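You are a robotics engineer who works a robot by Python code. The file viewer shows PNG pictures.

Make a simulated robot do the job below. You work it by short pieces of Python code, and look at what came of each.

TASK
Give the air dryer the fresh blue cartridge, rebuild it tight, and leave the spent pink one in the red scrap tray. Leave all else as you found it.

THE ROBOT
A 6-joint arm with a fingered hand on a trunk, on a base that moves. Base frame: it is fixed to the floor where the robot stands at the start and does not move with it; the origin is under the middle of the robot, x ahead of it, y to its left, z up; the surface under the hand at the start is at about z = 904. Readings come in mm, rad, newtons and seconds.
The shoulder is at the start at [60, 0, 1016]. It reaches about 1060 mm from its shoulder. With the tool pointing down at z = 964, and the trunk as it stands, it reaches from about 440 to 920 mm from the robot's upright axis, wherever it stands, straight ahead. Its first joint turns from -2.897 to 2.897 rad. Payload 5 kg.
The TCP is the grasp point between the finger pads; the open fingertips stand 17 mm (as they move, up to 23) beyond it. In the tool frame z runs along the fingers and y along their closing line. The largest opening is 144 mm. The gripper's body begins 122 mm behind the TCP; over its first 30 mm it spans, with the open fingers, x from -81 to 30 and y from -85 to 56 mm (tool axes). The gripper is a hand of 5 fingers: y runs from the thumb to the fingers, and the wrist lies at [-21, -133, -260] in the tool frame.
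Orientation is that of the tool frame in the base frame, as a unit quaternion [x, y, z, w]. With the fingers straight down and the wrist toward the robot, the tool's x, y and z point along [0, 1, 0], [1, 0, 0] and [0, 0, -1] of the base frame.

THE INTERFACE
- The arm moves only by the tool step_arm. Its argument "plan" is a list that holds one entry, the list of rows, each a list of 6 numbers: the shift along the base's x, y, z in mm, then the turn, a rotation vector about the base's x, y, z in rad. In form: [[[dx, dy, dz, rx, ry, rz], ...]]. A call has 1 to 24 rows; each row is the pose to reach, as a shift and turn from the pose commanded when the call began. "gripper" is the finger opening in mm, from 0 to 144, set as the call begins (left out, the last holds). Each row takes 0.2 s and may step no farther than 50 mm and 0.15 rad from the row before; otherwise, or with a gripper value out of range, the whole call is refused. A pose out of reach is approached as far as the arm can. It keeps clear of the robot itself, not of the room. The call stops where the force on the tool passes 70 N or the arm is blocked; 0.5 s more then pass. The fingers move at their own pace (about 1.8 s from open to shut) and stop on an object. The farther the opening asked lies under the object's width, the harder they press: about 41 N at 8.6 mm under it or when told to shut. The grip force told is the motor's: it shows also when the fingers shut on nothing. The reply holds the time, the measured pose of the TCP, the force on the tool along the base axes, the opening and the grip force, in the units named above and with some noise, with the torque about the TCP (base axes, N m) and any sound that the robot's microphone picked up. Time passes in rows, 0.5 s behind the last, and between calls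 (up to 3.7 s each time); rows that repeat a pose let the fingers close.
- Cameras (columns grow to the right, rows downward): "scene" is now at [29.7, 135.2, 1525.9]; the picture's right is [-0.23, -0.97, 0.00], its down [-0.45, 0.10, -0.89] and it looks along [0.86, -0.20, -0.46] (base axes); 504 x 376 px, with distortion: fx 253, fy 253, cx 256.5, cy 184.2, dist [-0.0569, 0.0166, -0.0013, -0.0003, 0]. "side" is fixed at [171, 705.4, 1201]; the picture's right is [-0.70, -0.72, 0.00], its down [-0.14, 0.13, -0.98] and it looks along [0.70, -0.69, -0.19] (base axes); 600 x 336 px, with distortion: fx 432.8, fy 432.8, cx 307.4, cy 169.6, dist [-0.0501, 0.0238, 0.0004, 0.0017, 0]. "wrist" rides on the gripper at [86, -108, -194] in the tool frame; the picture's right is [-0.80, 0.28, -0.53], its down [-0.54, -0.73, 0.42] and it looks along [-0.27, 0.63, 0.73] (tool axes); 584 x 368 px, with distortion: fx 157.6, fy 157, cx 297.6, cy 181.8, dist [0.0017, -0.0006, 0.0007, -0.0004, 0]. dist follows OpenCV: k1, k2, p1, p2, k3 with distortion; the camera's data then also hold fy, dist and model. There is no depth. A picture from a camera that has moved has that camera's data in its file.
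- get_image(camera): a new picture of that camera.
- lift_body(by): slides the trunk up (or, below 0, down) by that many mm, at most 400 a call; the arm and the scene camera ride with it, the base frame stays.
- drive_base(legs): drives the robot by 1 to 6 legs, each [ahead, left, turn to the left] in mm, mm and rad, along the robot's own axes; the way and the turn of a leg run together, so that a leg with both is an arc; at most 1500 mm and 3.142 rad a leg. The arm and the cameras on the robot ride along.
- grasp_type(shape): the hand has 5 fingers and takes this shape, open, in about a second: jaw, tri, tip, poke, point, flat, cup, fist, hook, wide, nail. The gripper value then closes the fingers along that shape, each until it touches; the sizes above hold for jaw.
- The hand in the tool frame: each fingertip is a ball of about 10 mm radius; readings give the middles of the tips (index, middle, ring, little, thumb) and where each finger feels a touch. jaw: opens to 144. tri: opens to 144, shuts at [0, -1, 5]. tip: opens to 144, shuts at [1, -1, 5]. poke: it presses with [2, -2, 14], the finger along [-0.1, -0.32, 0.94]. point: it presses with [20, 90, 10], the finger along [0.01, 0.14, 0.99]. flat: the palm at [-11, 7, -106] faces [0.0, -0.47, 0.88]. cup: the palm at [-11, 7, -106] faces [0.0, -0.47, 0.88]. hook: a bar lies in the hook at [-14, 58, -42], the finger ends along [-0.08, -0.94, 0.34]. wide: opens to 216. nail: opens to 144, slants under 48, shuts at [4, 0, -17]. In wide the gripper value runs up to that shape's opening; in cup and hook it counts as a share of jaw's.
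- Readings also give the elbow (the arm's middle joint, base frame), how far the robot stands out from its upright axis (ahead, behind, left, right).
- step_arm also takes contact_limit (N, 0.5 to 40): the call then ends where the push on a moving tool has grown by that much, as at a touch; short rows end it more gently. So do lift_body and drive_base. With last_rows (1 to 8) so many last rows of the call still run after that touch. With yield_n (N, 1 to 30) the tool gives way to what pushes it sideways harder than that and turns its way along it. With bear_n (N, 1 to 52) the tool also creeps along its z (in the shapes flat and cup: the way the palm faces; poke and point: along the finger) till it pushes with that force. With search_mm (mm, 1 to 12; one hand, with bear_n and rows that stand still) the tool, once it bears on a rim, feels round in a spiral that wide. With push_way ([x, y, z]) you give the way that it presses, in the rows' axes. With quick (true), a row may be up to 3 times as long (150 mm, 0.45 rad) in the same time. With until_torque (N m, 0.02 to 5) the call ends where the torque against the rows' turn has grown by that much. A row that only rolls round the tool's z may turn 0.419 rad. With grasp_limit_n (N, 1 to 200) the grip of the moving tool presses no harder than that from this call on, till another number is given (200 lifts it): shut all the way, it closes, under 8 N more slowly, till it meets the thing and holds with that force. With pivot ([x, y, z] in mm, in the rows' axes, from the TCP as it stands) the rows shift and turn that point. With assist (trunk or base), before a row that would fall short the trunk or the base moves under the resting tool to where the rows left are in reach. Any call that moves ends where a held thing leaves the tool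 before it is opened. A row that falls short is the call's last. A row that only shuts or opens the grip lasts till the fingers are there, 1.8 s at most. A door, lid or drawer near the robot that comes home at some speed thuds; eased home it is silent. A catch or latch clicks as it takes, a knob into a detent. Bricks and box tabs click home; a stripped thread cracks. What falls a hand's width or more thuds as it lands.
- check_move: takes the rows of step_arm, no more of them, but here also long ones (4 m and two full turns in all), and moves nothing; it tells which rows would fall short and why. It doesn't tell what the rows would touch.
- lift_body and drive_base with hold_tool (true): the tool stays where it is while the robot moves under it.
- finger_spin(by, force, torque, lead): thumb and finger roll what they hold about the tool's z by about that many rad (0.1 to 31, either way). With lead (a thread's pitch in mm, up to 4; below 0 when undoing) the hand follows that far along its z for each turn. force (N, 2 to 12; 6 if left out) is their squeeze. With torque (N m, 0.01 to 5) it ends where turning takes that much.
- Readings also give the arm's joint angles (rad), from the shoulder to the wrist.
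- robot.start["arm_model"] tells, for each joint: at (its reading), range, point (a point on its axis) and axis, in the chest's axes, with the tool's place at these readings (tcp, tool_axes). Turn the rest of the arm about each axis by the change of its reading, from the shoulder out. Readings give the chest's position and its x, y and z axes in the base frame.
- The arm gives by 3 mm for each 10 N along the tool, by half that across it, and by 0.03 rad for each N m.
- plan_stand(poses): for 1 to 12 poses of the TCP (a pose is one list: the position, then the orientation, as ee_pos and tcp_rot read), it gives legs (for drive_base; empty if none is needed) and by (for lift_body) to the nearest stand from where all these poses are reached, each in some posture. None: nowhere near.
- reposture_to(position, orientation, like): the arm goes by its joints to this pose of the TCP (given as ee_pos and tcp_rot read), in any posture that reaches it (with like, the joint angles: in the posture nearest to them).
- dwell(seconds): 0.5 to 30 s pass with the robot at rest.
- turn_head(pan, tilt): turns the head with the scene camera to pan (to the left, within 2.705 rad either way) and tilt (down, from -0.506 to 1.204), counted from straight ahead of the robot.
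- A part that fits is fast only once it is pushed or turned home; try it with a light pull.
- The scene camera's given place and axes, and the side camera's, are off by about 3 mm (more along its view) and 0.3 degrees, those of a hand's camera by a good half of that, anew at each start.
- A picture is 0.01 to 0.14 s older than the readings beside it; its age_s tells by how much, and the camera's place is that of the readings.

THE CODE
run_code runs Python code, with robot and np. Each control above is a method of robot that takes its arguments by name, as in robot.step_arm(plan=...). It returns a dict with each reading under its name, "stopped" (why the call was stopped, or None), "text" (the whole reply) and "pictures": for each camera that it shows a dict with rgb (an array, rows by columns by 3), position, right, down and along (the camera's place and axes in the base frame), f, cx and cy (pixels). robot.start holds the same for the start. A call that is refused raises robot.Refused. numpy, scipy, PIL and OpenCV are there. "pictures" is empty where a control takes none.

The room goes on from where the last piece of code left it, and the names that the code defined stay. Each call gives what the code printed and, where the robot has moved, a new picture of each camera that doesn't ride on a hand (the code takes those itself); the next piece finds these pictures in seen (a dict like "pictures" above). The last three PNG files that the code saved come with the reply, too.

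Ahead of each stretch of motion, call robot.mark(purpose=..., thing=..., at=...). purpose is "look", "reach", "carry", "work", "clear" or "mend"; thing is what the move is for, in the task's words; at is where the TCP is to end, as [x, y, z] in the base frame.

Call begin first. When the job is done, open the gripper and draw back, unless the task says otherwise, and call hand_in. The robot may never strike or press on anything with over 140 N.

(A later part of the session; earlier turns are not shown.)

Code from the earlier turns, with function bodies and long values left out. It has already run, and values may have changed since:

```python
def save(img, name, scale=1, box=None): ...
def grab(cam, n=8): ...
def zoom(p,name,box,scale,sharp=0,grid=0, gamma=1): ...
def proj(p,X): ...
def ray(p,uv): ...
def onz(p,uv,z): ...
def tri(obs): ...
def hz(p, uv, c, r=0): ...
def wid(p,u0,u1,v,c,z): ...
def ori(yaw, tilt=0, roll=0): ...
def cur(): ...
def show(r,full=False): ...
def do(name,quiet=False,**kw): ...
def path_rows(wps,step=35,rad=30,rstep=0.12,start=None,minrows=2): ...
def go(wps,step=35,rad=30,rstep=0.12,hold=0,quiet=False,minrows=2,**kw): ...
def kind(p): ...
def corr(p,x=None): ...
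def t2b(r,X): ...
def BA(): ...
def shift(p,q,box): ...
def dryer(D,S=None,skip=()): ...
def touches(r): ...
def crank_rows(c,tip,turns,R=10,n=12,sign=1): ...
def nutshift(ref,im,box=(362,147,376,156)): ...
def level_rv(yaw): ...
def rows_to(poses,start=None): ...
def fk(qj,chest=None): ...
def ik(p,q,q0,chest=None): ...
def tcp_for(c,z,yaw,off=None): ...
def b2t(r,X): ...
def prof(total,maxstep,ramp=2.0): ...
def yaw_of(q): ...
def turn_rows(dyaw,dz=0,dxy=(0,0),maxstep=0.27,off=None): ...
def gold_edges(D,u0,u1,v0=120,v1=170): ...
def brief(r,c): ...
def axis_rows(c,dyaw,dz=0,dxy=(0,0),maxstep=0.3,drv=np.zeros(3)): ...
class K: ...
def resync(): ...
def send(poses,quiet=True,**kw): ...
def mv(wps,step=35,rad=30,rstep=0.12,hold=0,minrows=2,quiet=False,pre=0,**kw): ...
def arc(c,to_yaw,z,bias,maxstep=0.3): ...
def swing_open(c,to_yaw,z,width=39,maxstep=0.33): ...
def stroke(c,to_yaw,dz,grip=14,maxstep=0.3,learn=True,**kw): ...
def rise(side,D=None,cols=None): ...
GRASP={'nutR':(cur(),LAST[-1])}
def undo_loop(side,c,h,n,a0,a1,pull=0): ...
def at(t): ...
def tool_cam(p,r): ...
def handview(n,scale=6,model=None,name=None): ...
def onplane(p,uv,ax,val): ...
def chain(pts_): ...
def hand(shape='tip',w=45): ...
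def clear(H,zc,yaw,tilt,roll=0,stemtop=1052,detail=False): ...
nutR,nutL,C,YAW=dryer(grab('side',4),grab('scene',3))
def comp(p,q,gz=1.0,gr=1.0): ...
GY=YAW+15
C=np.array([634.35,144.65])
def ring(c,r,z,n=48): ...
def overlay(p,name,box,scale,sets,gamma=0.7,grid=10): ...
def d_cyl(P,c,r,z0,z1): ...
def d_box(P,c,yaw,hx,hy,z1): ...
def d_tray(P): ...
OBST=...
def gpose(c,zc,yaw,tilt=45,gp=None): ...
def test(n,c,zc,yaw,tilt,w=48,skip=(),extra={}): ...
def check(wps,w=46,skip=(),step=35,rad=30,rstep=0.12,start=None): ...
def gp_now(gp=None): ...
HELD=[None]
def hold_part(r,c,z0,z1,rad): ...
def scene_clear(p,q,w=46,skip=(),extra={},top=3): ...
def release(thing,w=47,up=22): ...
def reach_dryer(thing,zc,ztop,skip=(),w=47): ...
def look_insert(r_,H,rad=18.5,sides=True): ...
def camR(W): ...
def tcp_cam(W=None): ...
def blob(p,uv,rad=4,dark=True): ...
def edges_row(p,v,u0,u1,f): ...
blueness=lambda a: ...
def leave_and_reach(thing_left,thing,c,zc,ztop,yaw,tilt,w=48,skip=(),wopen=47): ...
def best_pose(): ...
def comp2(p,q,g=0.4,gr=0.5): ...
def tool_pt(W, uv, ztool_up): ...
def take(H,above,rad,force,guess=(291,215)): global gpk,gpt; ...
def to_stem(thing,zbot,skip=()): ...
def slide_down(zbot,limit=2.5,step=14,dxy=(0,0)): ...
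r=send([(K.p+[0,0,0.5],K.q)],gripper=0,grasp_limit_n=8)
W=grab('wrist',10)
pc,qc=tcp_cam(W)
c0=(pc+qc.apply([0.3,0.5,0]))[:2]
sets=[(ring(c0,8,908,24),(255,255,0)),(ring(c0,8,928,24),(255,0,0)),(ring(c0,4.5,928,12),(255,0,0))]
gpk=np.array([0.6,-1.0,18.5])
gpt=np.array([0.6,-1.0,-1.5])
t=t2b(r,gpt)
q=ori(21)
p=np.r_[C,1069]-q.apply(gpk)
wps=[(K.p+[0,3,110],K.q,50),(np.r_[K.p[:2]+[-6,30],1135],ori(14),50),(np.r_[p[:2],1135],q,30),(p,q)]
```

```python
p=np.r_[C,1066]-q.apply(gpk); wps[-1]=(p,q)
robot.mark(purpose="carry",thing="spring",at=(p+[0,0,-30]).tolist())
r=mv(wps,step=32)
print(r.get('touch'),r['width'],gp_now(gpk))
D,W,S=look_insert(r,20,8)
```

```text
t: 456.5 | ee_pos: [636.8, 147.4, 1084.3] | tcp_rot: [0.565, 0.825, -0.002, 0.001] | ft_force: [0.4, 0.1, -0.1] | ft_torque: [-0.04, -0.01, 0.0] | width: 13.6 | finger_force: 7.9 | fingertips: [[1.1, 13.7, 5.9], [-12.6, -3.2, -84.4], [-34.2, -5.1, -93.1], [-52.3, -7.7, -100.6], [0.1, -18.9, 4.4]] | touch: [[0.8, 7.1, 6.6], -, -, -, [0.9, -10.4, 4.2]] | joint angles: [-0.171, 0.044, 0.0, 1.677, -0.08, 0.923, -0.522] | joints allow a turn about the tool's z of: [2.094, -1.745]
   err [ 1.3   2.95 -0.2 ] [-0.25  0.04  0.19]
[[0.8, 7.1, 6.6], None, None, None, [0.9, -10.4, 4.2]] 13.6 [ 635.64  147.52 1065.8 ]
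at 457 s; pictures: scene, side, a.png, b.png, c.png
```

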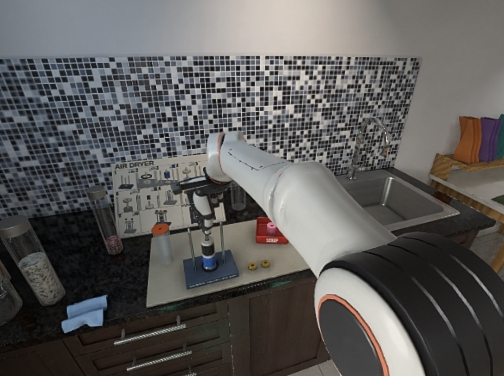

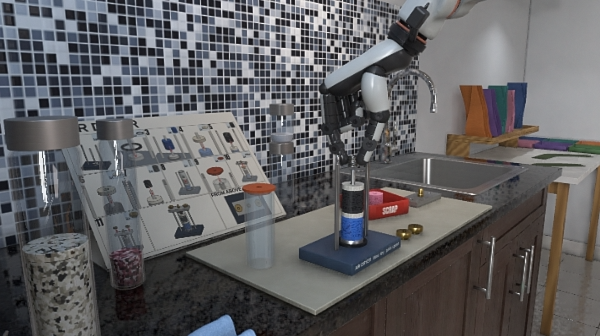

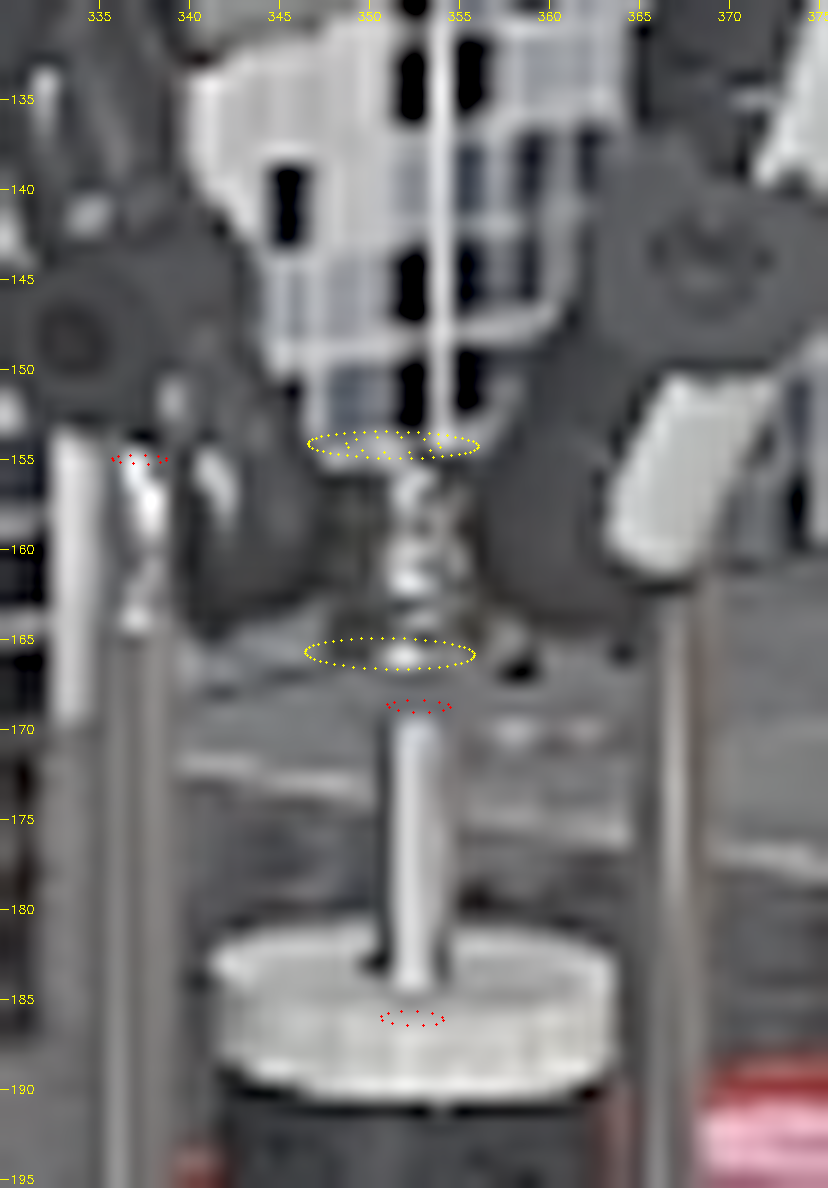

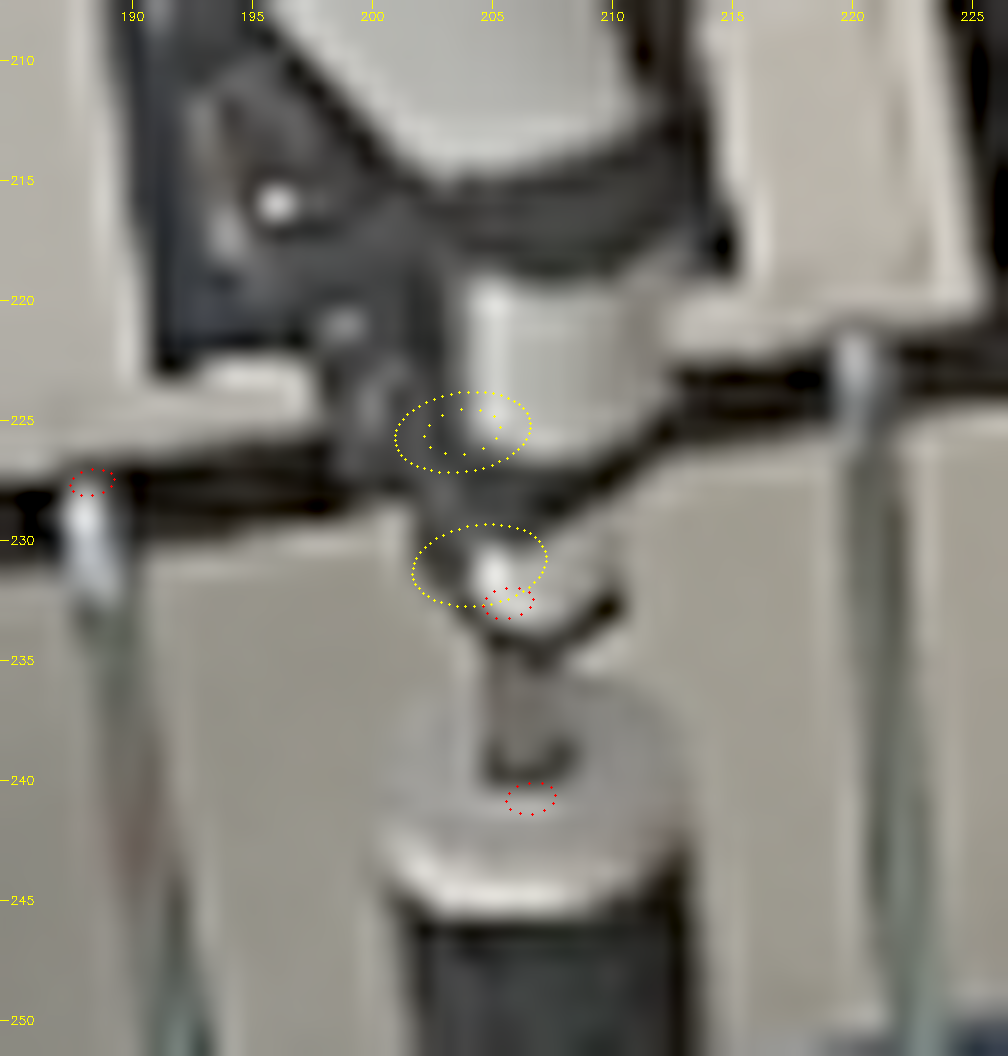

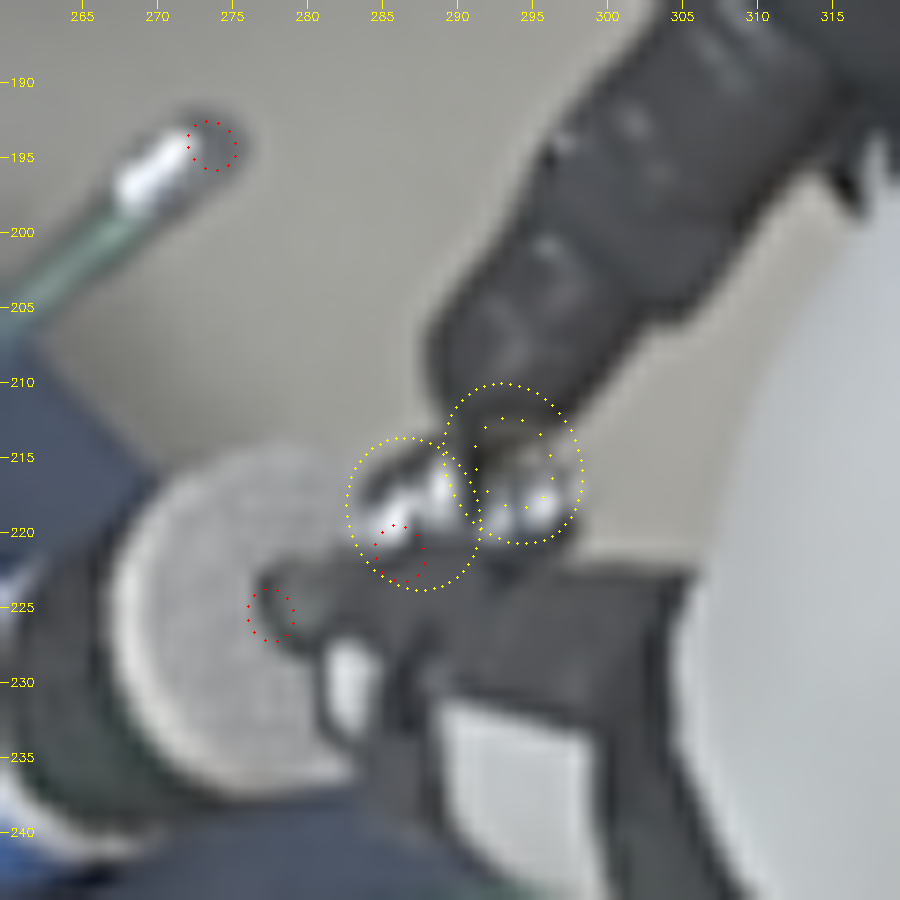

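```python
gpk=np.array([0.7,-1.6,18.5]); gpt=np.array([0.7,-1.6,-1.5])
pc,qc=tcp_cam(W); p1,q1=cur()
print('cam',pc+qc.apply(gpk),'read',p1+q1.apply(gpk),'cmd',K.p+K.q.apply(gpk),C)
# stem base in wrist image
print(onz(corr(W),(279.3,224.9),1035.5), onz(corr(W),(273.6,194.3),1089),nutL)
print(onz(corr(W),(293.8,216.8),(pc+qc.apply(gpt))[2]))
zoom(D,'a.png',(338,148,368,188),28,grid=5)
zoom(W,'b.png',(262,205,302,245),24,grid=5,gamma=0.8)
```

```text
cam [ 634.4   147.64 1065.82] read [ 635.04  147.39 1065.8 ] cmd [ 633.75  144.53 1066.  ] [634.35 144.65]
[ 634.66  144.15 1035.5 ] [ 629.81  190.42 1089.  ] [629.29 190.54]
[ 634.04  146.04 1085.82]
at 457 s; pictures: a.png, b.png
```

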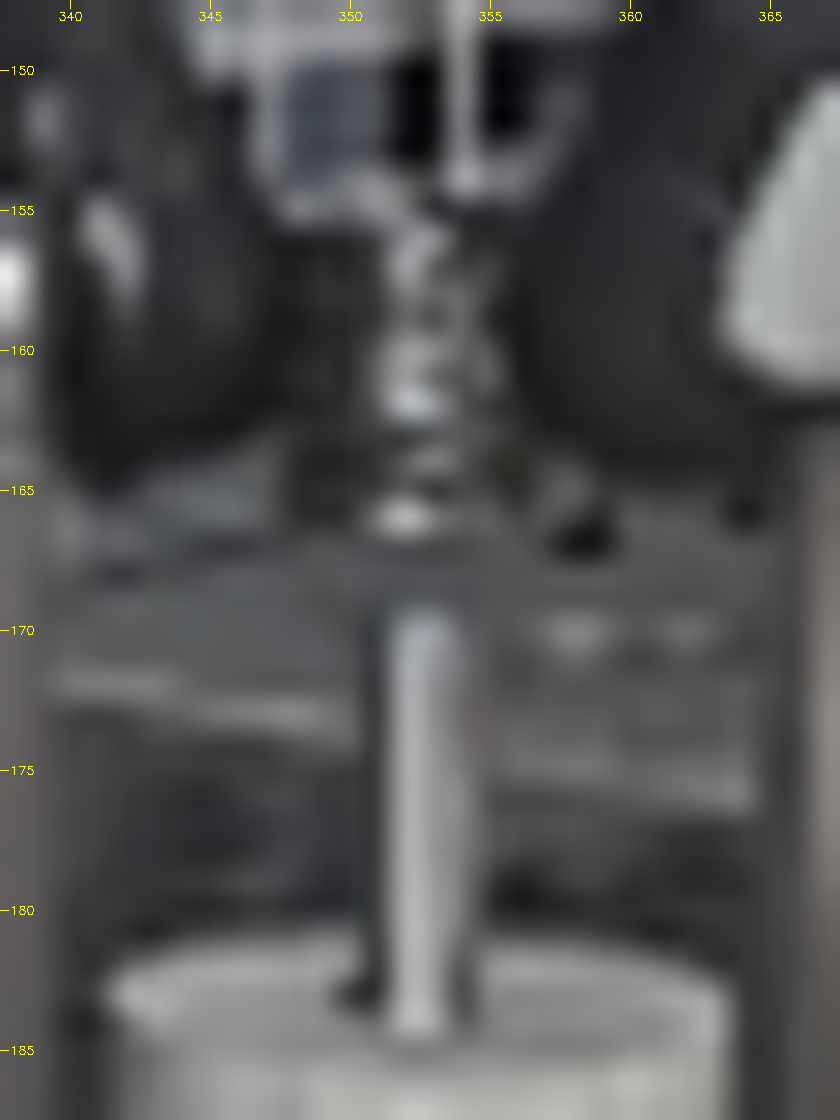

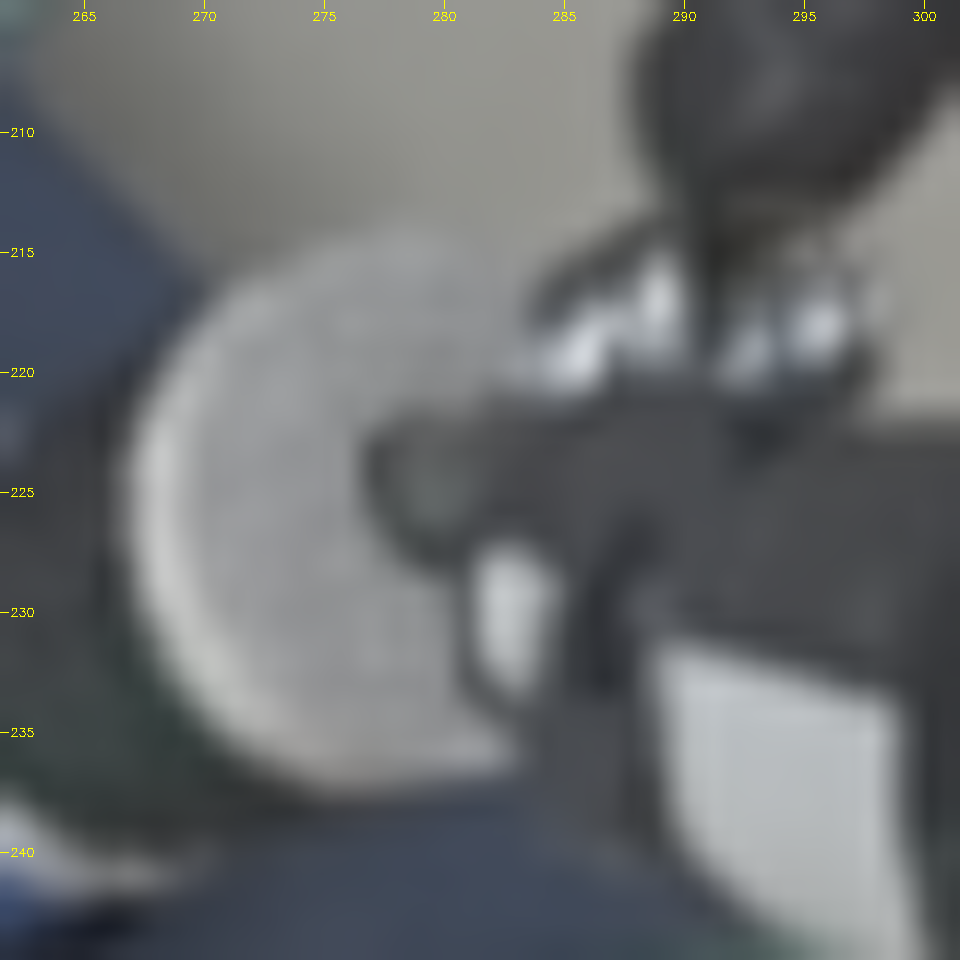

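```python
r=send([(K.p+[0.1,-1.0,-1.5],K.q),(K.p+[0.2,-1.8,-3],K.q)])
W=grab('wrist',8); D=grab('side',6); pc,qc=tcp_cam(W); p1,q1=cur()
print('cam',pc+qc.apply(gpk),'read',p1+q1.apply(gpk),'cmd',K.p+K.q.apply(gpk),C, r['ft_force'])
zoom(D,'a.png',(338,148,368,188),28,grid=5)
zoom(W,'b.png',(262,205,302,245),24,grid=5,gamma=0.8)
```

```text
cam [ 634.62  144.25 1060.78] read [ 634.94  143.69 1062.4 ] cmd [ 633.95  142.73 1063.  ] [634.35 144.65] [0.6, -0.1, 0.5]
at 457 s; pictures: scene, side, a.png, b.png
```

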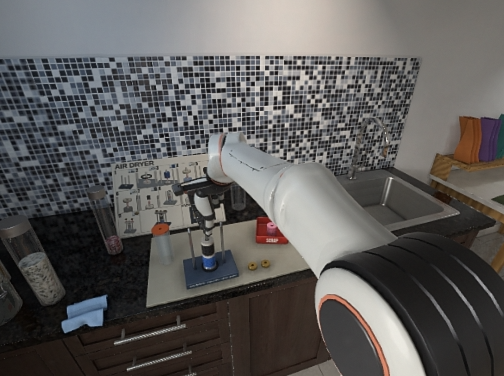

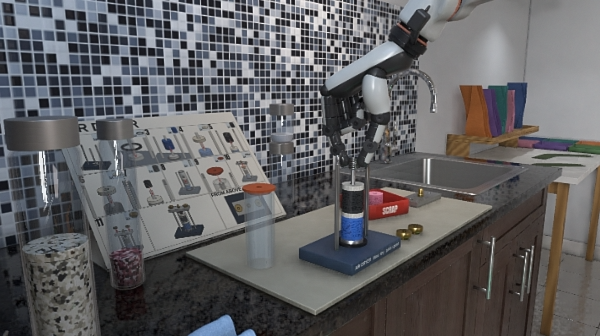

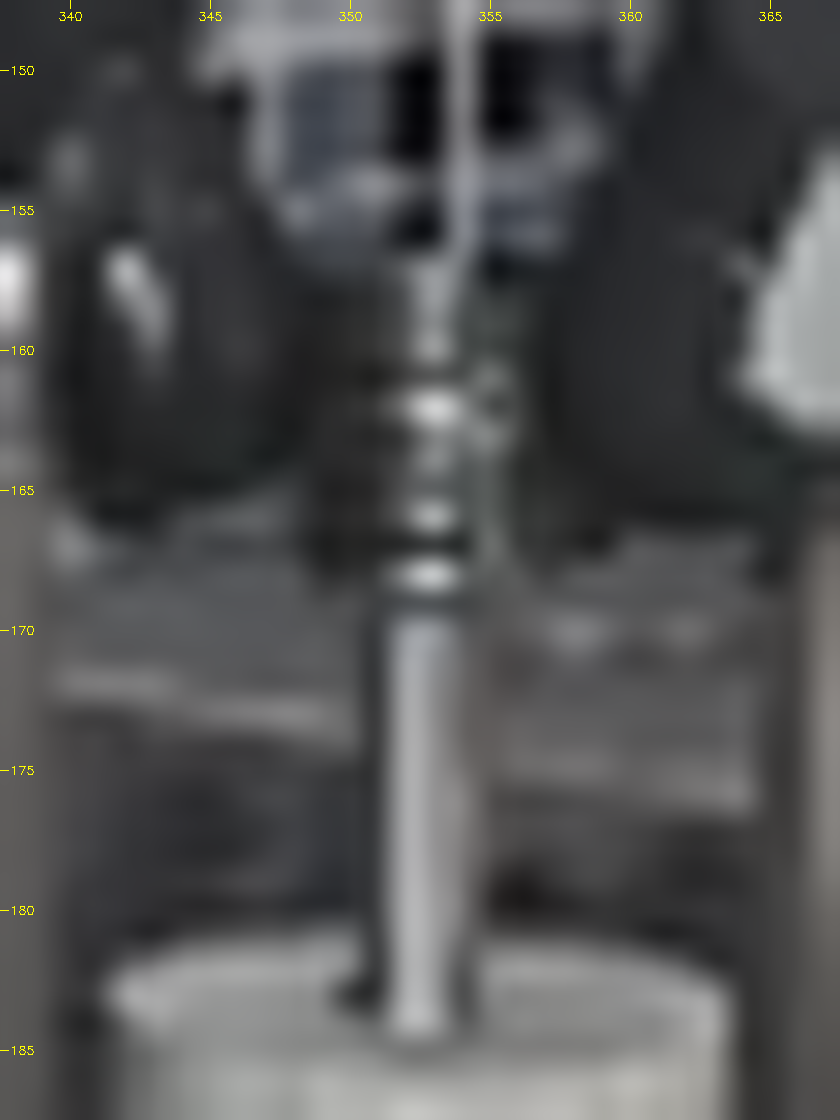

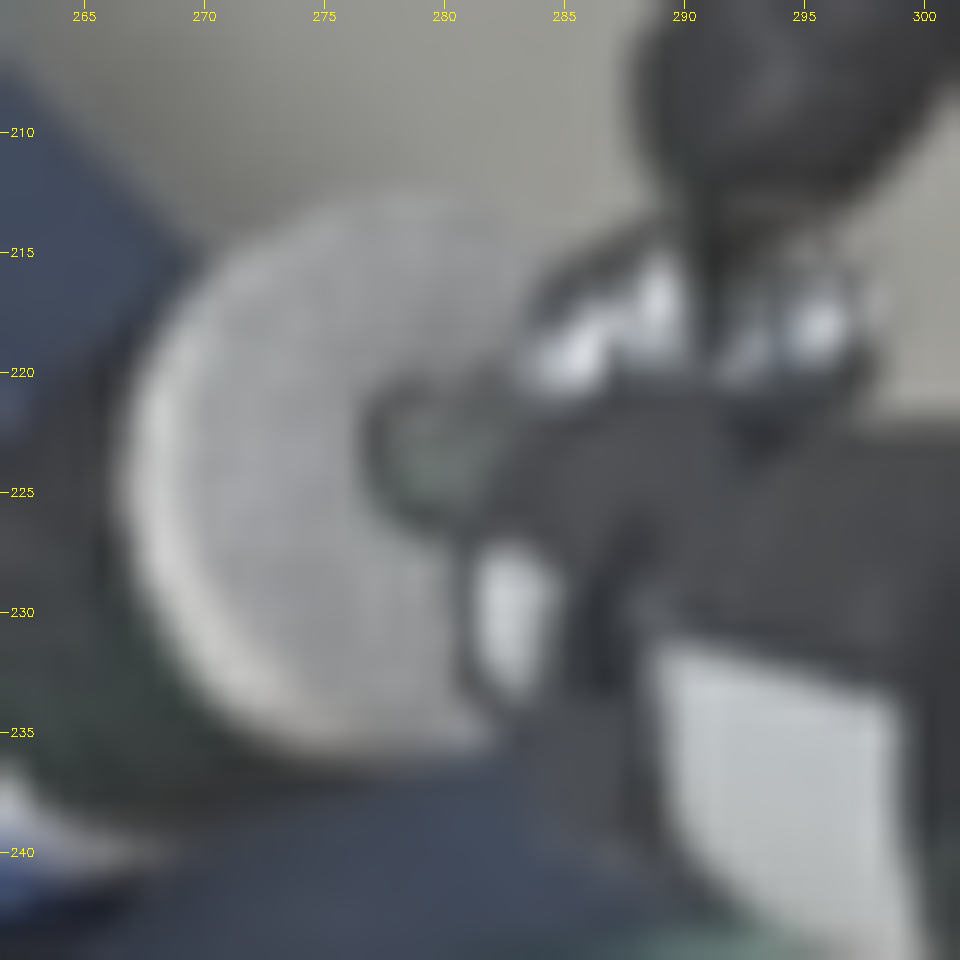

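```python
r=send([(K.p+[0,0.6*min(1,z/4),-z],K.q) for z in np.linspace(2.5,31,9)],contact_limit=2.0); print(r['stopped'],r['ft_force'],gp_now(gpk),r['width'],r.get('touch'))
W=grab('wrist',8); D=grab('side',6)
zoom(D,'a.png',(332,152,372,196),22,grid=5)
zoom(W,'b.png',(270,195,315,240),22,grid=5,gamma=0.8)
```

```text
stopped in row 9: the force on the tool changed by as much as was asked; the commanded pose now lies on the row's line, as far along as the tool got [-0.2, 0.9, -0.3] [ 634.84  145.59 1034.4 ] 13.2 [[2.0, 7.4, 5.7], None, None, None, [1.9, -10.1, 3.6]]
at 460 s; pictures: scene, side, a.png, b.png
```

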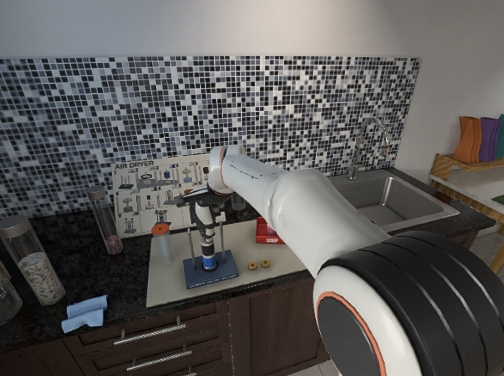

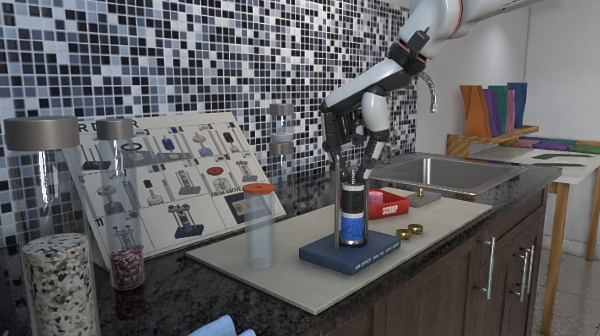

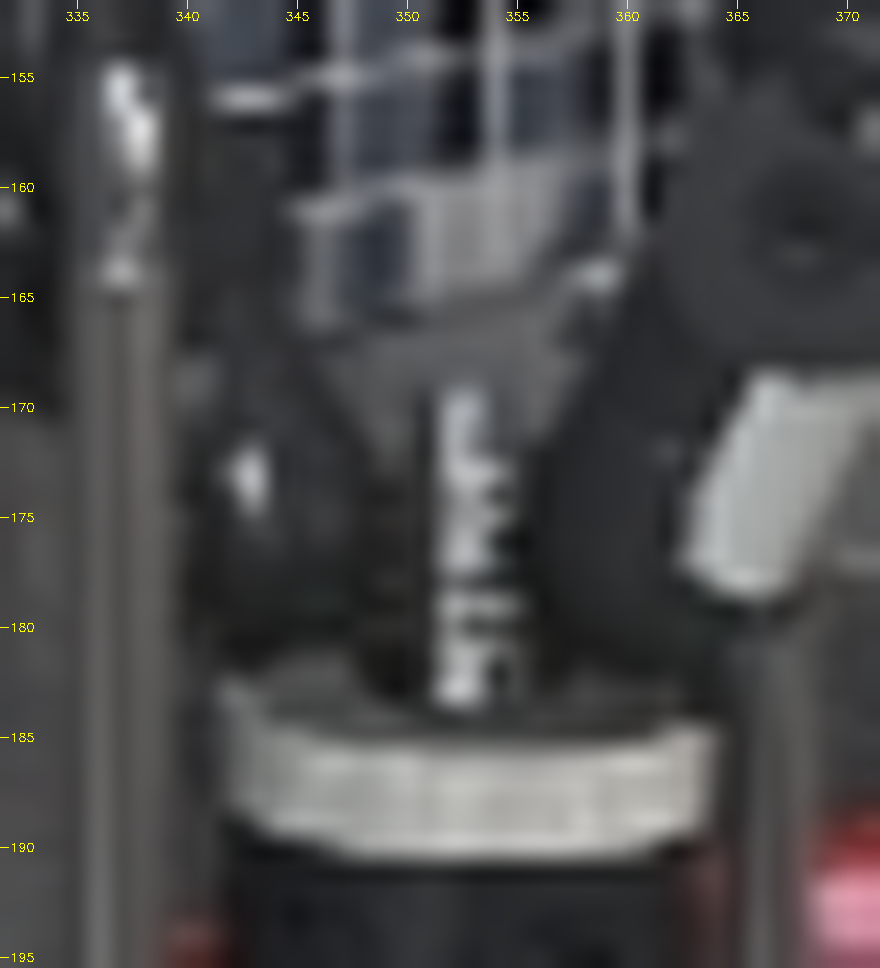

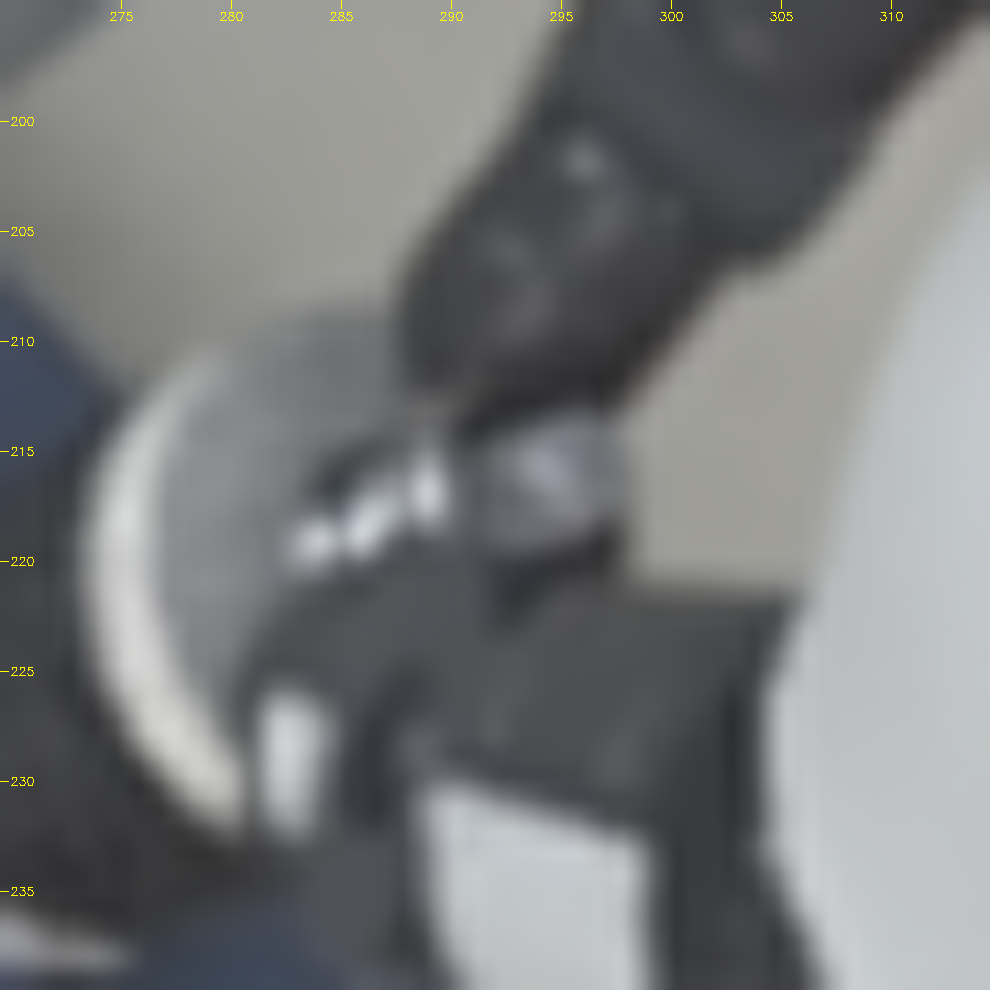

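```python
print(GRASP.keys()); 
for k in GRASP: print(k, GRASP[k] if not isinstance(GRASP[k],dict) else {a:GRASP[k][a] for a in ['ee_pos','tcp_rot','width','touch'] if a in GRASP[k]})
S=grab('scene',6)
G=np.array([715.0,285.0])
sets=[(ring(G,24.5,908),(255,255,0)),(ring(G,24.5,1036),(255,255,0)),(ring(G,24.5,1042),(255,0,0))]
overlay(D,'a.png',(230,170,290,280),9,sets,grid=10)
overlay(S,'b.png',(140,215,185,275),16,sets,grid=5)
HELD[0]=None
q=ori(GY); pg=np.array([715.8,285.2,1027.7])
wps=[(K.p+[0,0,40],K.q,20),(K.p+[12,12,80],K.q,40),(np.r_[pg[:2],1120],q,45),(np.r_[pg[:2],1062],q)]
for w in [30,64]: print(check(wps,w=w,step=32))
```

```text
-0.04, -0.02]\nwidth: 33.1\nfinger_force: 4.6\nshape: tip\nfingertips: [[0.3, 25.8, 5.7], [-12.2, -3.8, -78.3], [-35.5, -7.8, -88.4], [-52.4, -8.7, -97.1], [0.7, -29.3, 3.8]]\ntouch: [[-0.5, 17.9, 4.6], -, -, -, [-0.1, -20.2, 3.9]]\njoint angles: [0.431, 0.459, 0.0, 1.766, 0.716, 1.395, -1.466]\nelbow: [234.5, -83.3, 1315.5]\njoints allow a turn about the tool's z of: [2.618, -1.222]\ntrunk travel left (down, up): [-425.0, 165.0]\nrobot x, y, heading: [-1.2, -0.2, 0.0]\nstands out: [708.0, 319.0, 319.0, 319.0]\nchest position: [1.4, 0.1, 1015.2]\nchest axes: [[1.0, 0.0, -0.0011], [0.0, 1.0, 0.0001], [0.0011, -0.0001, 1.0]]\nhead pan, tilt: [-0.23, 0.476]\nstopped in row 6: the force on the tool changed by as much as was asked; the commanded pose now lies on the row's line, as far along as the tool got", 't': 320.3, 'ee_pos': [616.6, 7.7, 930.7], 'tcp_rot': [0.543, 0.744, 0.228, -0.316], 'ft_force': [-0.7, 0.0, 1.1], 'ft_torque': [-0.01, -0.04, -0.02], 'width': 33.1, 'finger_force': 4.6, 'shape': 'tip', 'fingertips': [[0.3, 25.8, 5.7], [-12.2, -3.8, -78.3], [-35.5, -7.8, -88.4], [-52.4, -8.7, -97.1], [0.7, -29.3, 3.8]], 'touch': [[-0.5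, 17.9, 4.6], None, None, None, [-0.1, -20.2, 3.9]], 'joint angles': [0.431, 0.459, 0.0, 1.766, 0.716, 1.395, -1.466], 'elbow': [234.5, -83.3, 1315.5], "joints allow a turn about the tool's z of": [2.618, -1.222], 'trunk travel left (down, up)': [-425.0, 165.0], 'robot x, y, heading': [-1.2, -0.2, 0.0], 'stands out': [708.0, 319.0, 319.0, 319.0], 'chest position': [1.4, 0.1, 1015.2], 'chest axes': [[1.0, 0.0, -0.0011], [0.0, 1.0, 0.0001], [0.0011, -0.0001, 1.0]], 'head pan, tilt': [-0.23, 0.476], 'stopped in row 6': "the force on the tool changed by as much as was asked; the commanded pose now lies on the row's line, as far along as the tool got", 'pictures': {}})
dark_up (array([ 637.18,  141.67, 1020.18]), Rotation.from_matrix(array([[-0.4 ,  0.82, -0.41],
                            [ 0.57,  0.57,  0.59],
                            [ 0.72, -0.  , -0.7 ]])), (array([ 637.6,  140.5, 1018.9]), Rotation.from_matrix(array([[-0.4 ,  0.82, -0.41],
                            [ 0.57,  0.58,  0.59],
                            [ 0.72,  0.  , -0.69]]))))
dark ((array([ 633.5, -210.8,  939.2]), Rotation.from_matrix(array([[-0.06,  1.  , -0.06],
                            [ 0.69,  0.09,  0.72],
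                            [ 0.72, -0.  , -0.69]]))), {'stopped': "stopped in row 6: the force on the tool changed by as much as was asked; the commanded pose now lies on the row's line, as far along as the tool got", 'text': "t: 337.4\nee_pos: [633.5, -210.8, 939.2]\ntcp_rot: [0.621, 0.679, 0.264, -0.289]\nft_force: [0.1, 0.0, 1.6]\nft_torque: [0.01, -0.03, 0.01]\nwidth: 36.1\nfinger_force: 9.6\nshape: tip\nfingertips: [[0.3, 25.7, 5.0], [-12.0, -3.8, -83.4], [-35.3, -6.5, -92.9], [-53.6, -7.7, -100.7], [1.3, -28.2, 4.1]]\ntouch: [[0.8, 19.2, 4.5], -, -, -, [1.5, -18.9, 4.1]]\njoint angles: [0.747, 0.654, 0.0, 1.429, 0.574, 1.567, -1.442]\nelbow: [240.9, -166.2, 1270.4]\njoints allow a turn about the tool's z of: [2.269, -1.047]\ntrunk travel left (down, up): [-425.0, 165.0]\nrobot x, y, heading: [-1.2, -0.2, 0.0]\nstands out: [703.0, 319.0, 319.0, 488.0]\nchest position: [1.7, -1.2, 1015.3]\nchest axes: [[1.0, 0.0, -0.0011], [0.0, 1.0, 0.0007], [0.0011, -0.0007, 1.0]]\nhead pan, tilt: [-0.23, 0.476]\nstopped in row 6: the force on the tool changed by as much as was asked; the commanded pose now lies on the row's line, as far along as the tool got", 't': 337.4, 'ee_pos': [633.5, -210.8, 939.2], 'tcp_rot': [0.621, 0.679, 0.264, -0.289], 'ft_force': [0.1, 0.0, 1.6], 'ft_torque': [0.01, -0.03, 0.01], 'width': 36.1, 'finger_force': 9.6, 'shape': 'tip', 'fingertips': [[0.3, 25.7, 5.0], [-12.0, -3.8, -83.4], [-35.3, -6.5, -92.9], [-53.6, -7.7, -100.7], [1.3, -28.2, 4.1]], 'touch': [[0.8, 19.2, 4.5], None, None, None, [1.5, -18.9, 4.1]], 'joint angles': [0.747, 0.654, 0.0, 1.429, 0.574, 1.567, -1.442], 'elbow': [240.9, -166.2, 1270.4], "joints allow a turn about the tool's z of": [2.269, -1.047], 'trunk travel left (down, up)': [-425.0, 165.0], 'robot x, y, heading': [-1.2, -0.2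, 0.0], 'stands out': [703.0, 319.0, 319.0, 488.0], 'chest position': [1.7, -1.2, 1015.3], 'chest axes': [[1.0, 0.0, -0.0011], [0.0, 1.0, 0.0007], [0.0011, -0.0007, 1.0]], 'head pan, tilt': [-0.23, 0.476], 'stopped in row 6': "the force on the tool changed by as much as was asked; the commanded pose now lies on the row's line, as far along as the tool got", 'pictures': {}})
disc1_up (array([637.58, 142.27, 987.74]), Rotation.from_matrix(array([[-0.4 ,  0.82, -0.41],
                            [ 0.57,  0.57,  0.59],
                            [ 0.72,  0.  , -0.69]])), (array([637.3, 141.7, 988.9]), Rotation.from_matrix(array([[-0.4 ,  0.82, -0.41],
                            [ 0.57,  0.57,  0.59],
                            [ 0.72, -0.  , -0.7 ]]))))
disc1 ((array([618.6, -36.3, 930. ]), Rotation.from_matrix(array([[-0.12,  0.98, -0.13],
                            [ 0.68,  0.18,  0.71],
                            [ 0.72,  0.  , -0.69]]))), {'stopped': "stopped in row 6: the force on the tool changed by as much as was asked; the commanded pose now lies on the row's line, as far along as the tool got", 'text': "t: 355.6\nee_pos: [618.6, -36.3, 930.0]\ntcp_rot: [0.59, 0.705, 0.252, -0.3]\nft_force: [-0.5, -0.7, 0.9]\nft_torque: [0.0, 0.02, -0.04]\nwidth: 36.9\nfinger_force: 8.3\nshape: tip\nfingertips: [[0.9, 27.3, 4.8], [-12.5, -3.4, -82.3], [-35.1, -6.3, -92.3], [-52.0, -7.5, -98.6], [1.6, -27.3, 4.2]]\ntouch: [[-0.8, 20.1, 3.8], -, -, -, [-0.2, -17.9, 3.5]]\njoint angles: [0.513, 0.431, 0.0, 1.812, 0.775, 1.34, -1.447]\nelbow: [221.4, -92.1, 1321.3]\njoints allow a turn about the tool's z of: [2.618, -1.222]\ntrunk travel left (down, up): [-425.0, 165.0]\nrobot x, y, heading: [-1.2, -0.2, 0.0]\nstands out: [696.0, 319.0, 319.0, 326.0]\nchest position: [0.9, -0.5, 1014.8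]\nchest axes: [[1.0, 0.0, -0.001], [0.0, 1.0, 0.0002], [0.001, -0.0002, 1.0]]\nhead pan, tilt: [-0.23, 0.476]\nstopped in row 6: the force on the tool changed by as much as was asked; the commanded pose now lies on the row's line, as far along as the tool got", 't': 355.6, 'ee_pos': [618.6, -36.3, 930.0], 'tcp_rot': [0.59, 0.705, 0.252, -0.3], 'ft_force': [-0.5, -0.7, 0.9], 'ft_torque': [0.0, 0.02, -0.04], 'width': 36.9, 'finger_force': 8.3, 'shape': 'tip', 'fingertips': [[0.9, 27.3, 4.8], [-12.5, -3.4, -82.3], [-35.1, -6.3, -92.3], [-52.0, -7.5, -98.6], [1.6, -27.3, 4.2]], 'touch': [[-0.8, 20.1, 3.8], None, None, None, [-0.2, -17.9, 3.5]], 'joint angles': [0.513, 0.431, 0.0, 1.812, 0.775, 1.34, -1.447], 'elbow': [221.4, -92.1, 1321.3], "joints allow a turn about the tool's z of": [2.618, -1.222], 'trunk travel left (down, up)': [-425.0, 165.0], 'robot x, y, heading': [-1.2, -0.2, 0.0], 'stands out': [696.0, 319.0, 319.0, 326.0], 'chest position': [0.9, -0.5, 1014.8], 'chest axes': [[1.0, 0.0, -0.001], [0.0, 1.0, 0.0002], [0.001, -0.0002, 1.0]], 'head pan, tilt': [-0.23, 0.476], 'stopped in row 6': "the force on the tool changed by as much as was asked; the commanded pose now lies on the row's line, as far along as the tool got", 'pictures': {}})
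pink_up (array([637.58, 141.17, 975.8 ]), Rotation.from_matrix(array([[-0.4 ,  0.82, -0.41],
                            [ 0.57,  0.57,  0.59],
                            [ 0.72, -0.  , -0.69]])), (array([637.1, 142.4, 976.7]), Rotation.from_matrix(array([[-0.39,  0.82, -0.41],
                            [ 0.57,  0.57,  0.59],
                            [ 0.72, -0.  , -0.69]]))))
rows 11 worst [((3.0, 'glass', 'index'), 10), ((8.3, 'glass', 'index'), 9), ((9.1, 'stem', 'thumb'), 0)] min q6 0.8528617244081809 min q4 1.2110596695683682 max dq 0.1063461555999683
3.0
rows 11 worst [((11.4, 'glass', 'index'), 10), ((15.1, 'glass', 'index'), 9), ((19.3, 'rodR', 'ring'), 0)] min q6 0.8528617244081809 min q4 1.2110596695683682 max dq 0.1063461555999683
11.4
at 460 s; pictures: a.png, b.png
```

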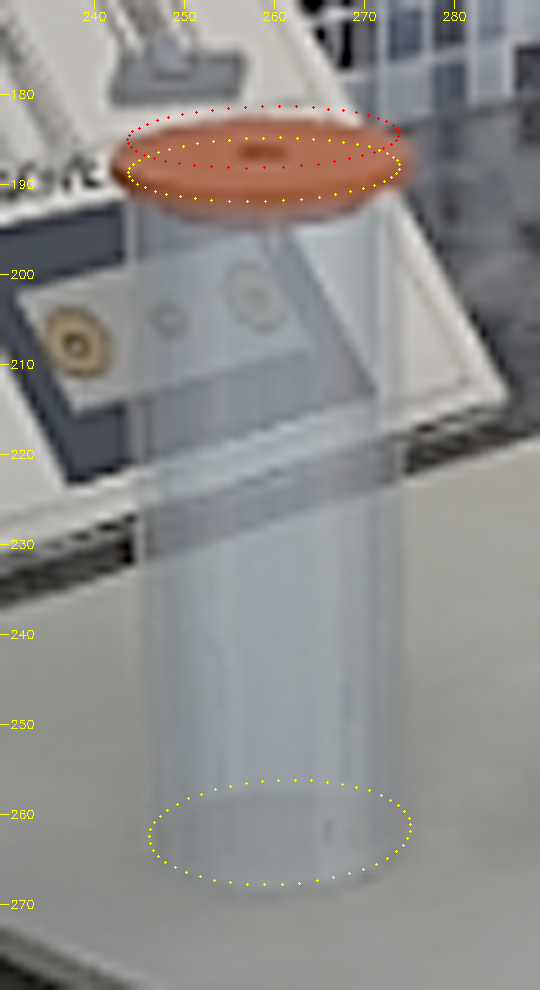

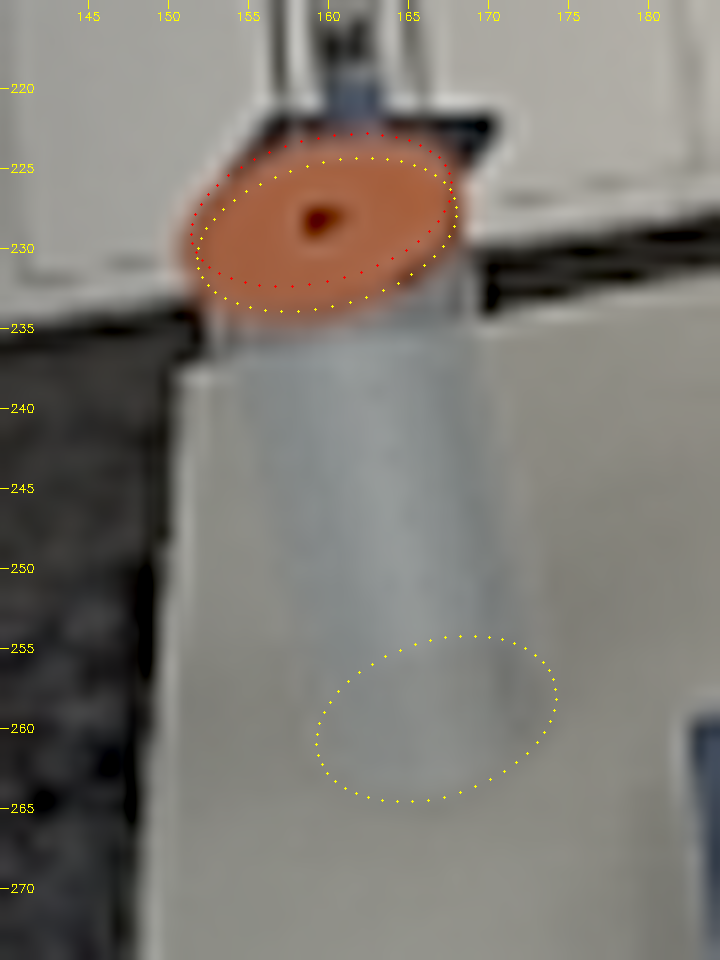

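```python
robot.mark(purpose="clear",thing="spring",at=(K.p+[0,0,30]).tolist())
r=mv([(K.p+[0,0,26],K.q)],pre=1,step=14,gripper=44,quiet=True)
robot.mark(purpose="reach",thing="glass with gasket",at=pg.tolist())
wps=[(K.p+[6,6,50],K.q,35),(np.r_[pg[:2],1122],q,45),(np.r_[pg[:2],1064],q)]
print(check(wps,w=64,step=32))
r=mv(wps,step=32,gripper=68)
W=grab('wrist',8); D=grab('side',6)
h=blob(W,proj(corr(W),np.array([[715,285,1039.5]]))[0],5); print(h,onz(corr(W),h,1039.5),onz(corr(W),h,1038))
overlay(W,'a.png',(240,170,340,260),10,[(ring(G,26.5,1039.5),(255,255,0)),(ring(G,4,1039.5,12),(255,255,0))],grid=10)
zoom(D,'b.png',(320,145,385,260),9,grid=10)
```

```text
rows 10 worst [((12.8, 'glass', 'index'), 9), ((16.5, 'glass', 'index'), 8), ((20.5, 'rodL', 'thumb'), 3)] min q6 0.9258542853260249 min q4 1.2073559182496711 max dq 0.102891330747795
12.8
t: 464.4 | ee_pos: [716.5, 285.6, 1065.8] | tcp_rot: [0.567, 0.823, -0.002, -0.001] | ft_force: [-0.4, 0.4, 0.3] | ft_torque: [0.0, -0.02, -0.03] | width: 66.7 | finger_force: 0.0 | fingertips: [[0.6, 43.6, 4.8], [-11.7, -5.0, -66.7], [-35.4, -9.1, -79.2], [-51.1, -11.0, -87.6], [0.7, -45.1, 4.1]] | joint angles: [-0.384, 0.386, 0.0, 1.286, -0.274, 0.967, -0.229] | joints allow a turn about the tool's z of: [1.396, -1.222]
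   err [0.7 0.4 1.8] [-0.12  0.22 -0.23]
[286.36 220.28] [ 717.02  283.96 1039.5 ] [ 717.91  283.67 1038.  ]
at 464 s; pictures: scene, side, a.png, b.png
```

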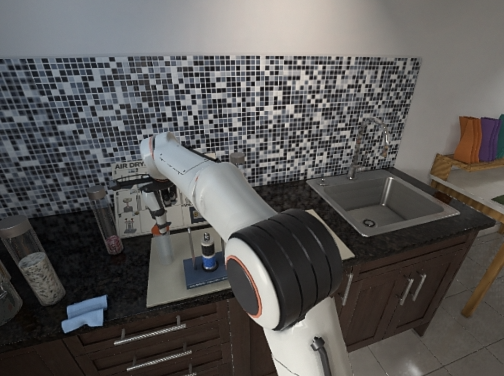

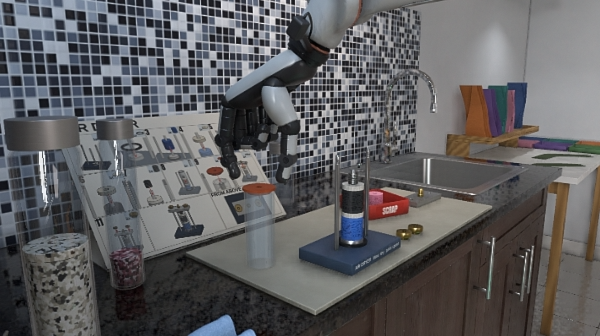

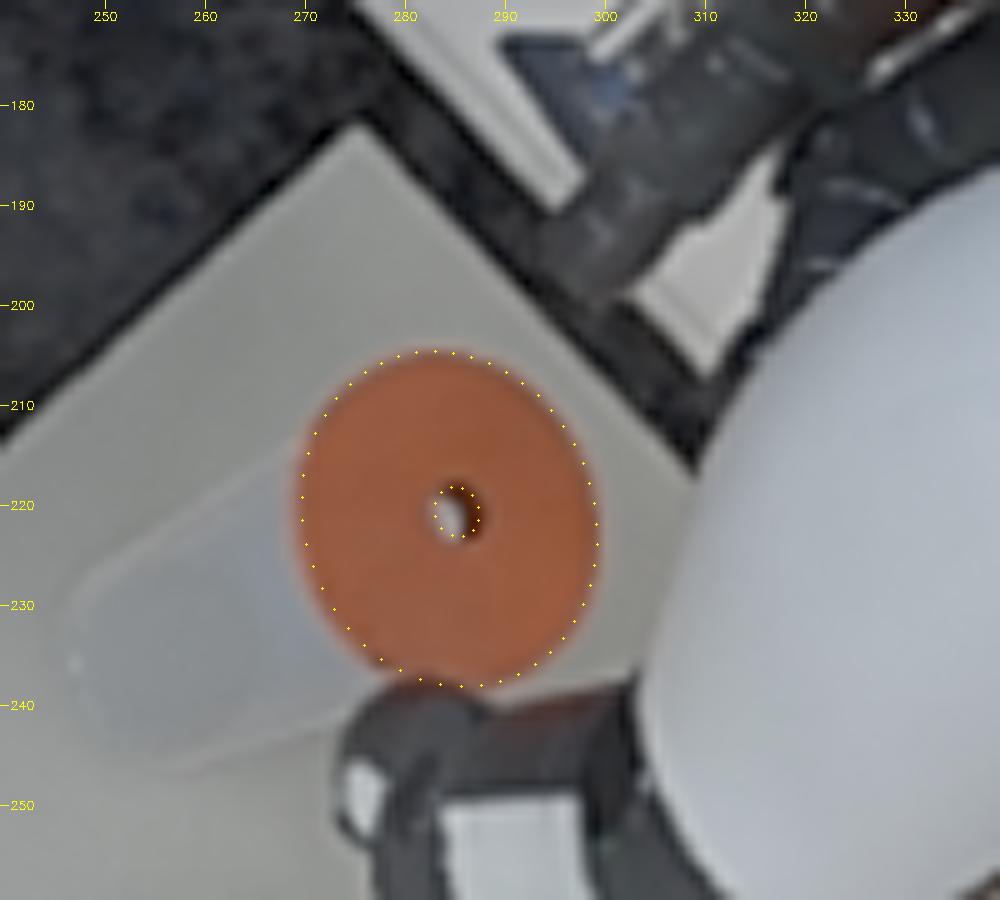

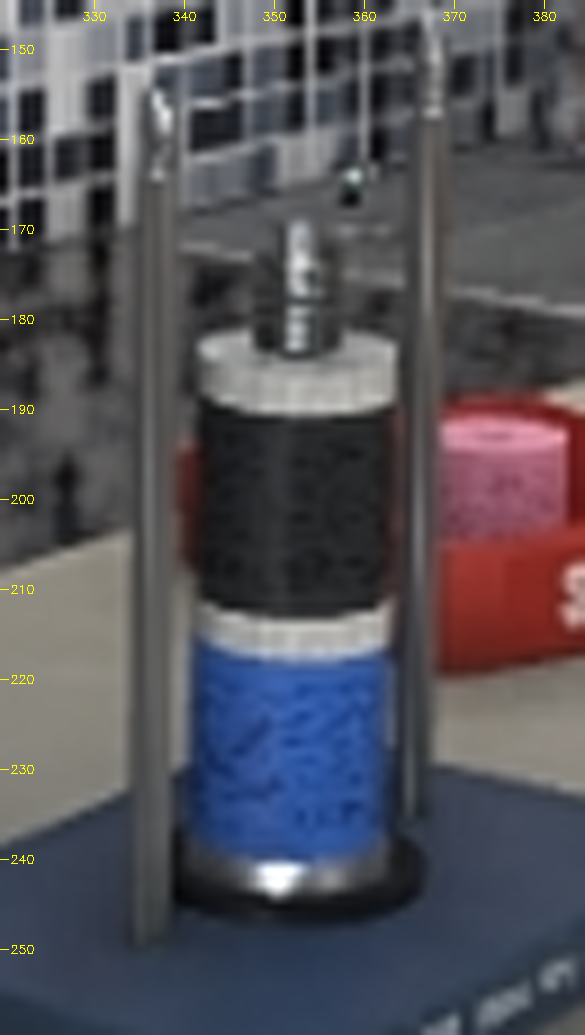

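```python
p=np.r_[G,1027.2]-q.apply([-0.2,-0.7,0]); p2,q2=comp2(p,q); print(p,p2)
r=mv([(p2,q2)],step=16,gripper=63,quiet=True); print(r['ee_pos'],r['ft_force'],r.get('touch'))
W=grab('wrist',6); pc,qc=tcp_cam(W); print(pc)
overlay(W,'a.png',(260,170,340,260),10,[(ring(G,26.5,1039.5),(255,255,0)),(ring(G,4,1039.5,12),(255,255,0))],grid=10)
```

```text
[ 715.58  285.44 1027.2 ] [ 715.19  285.18 1026.88]
[716.2, 285.7, 1027.5] [-0.2, 0.8, -0.5] None
[ 715.43  285.37 1029.15]
at 466 s; pictures: scene, side, a.png
```

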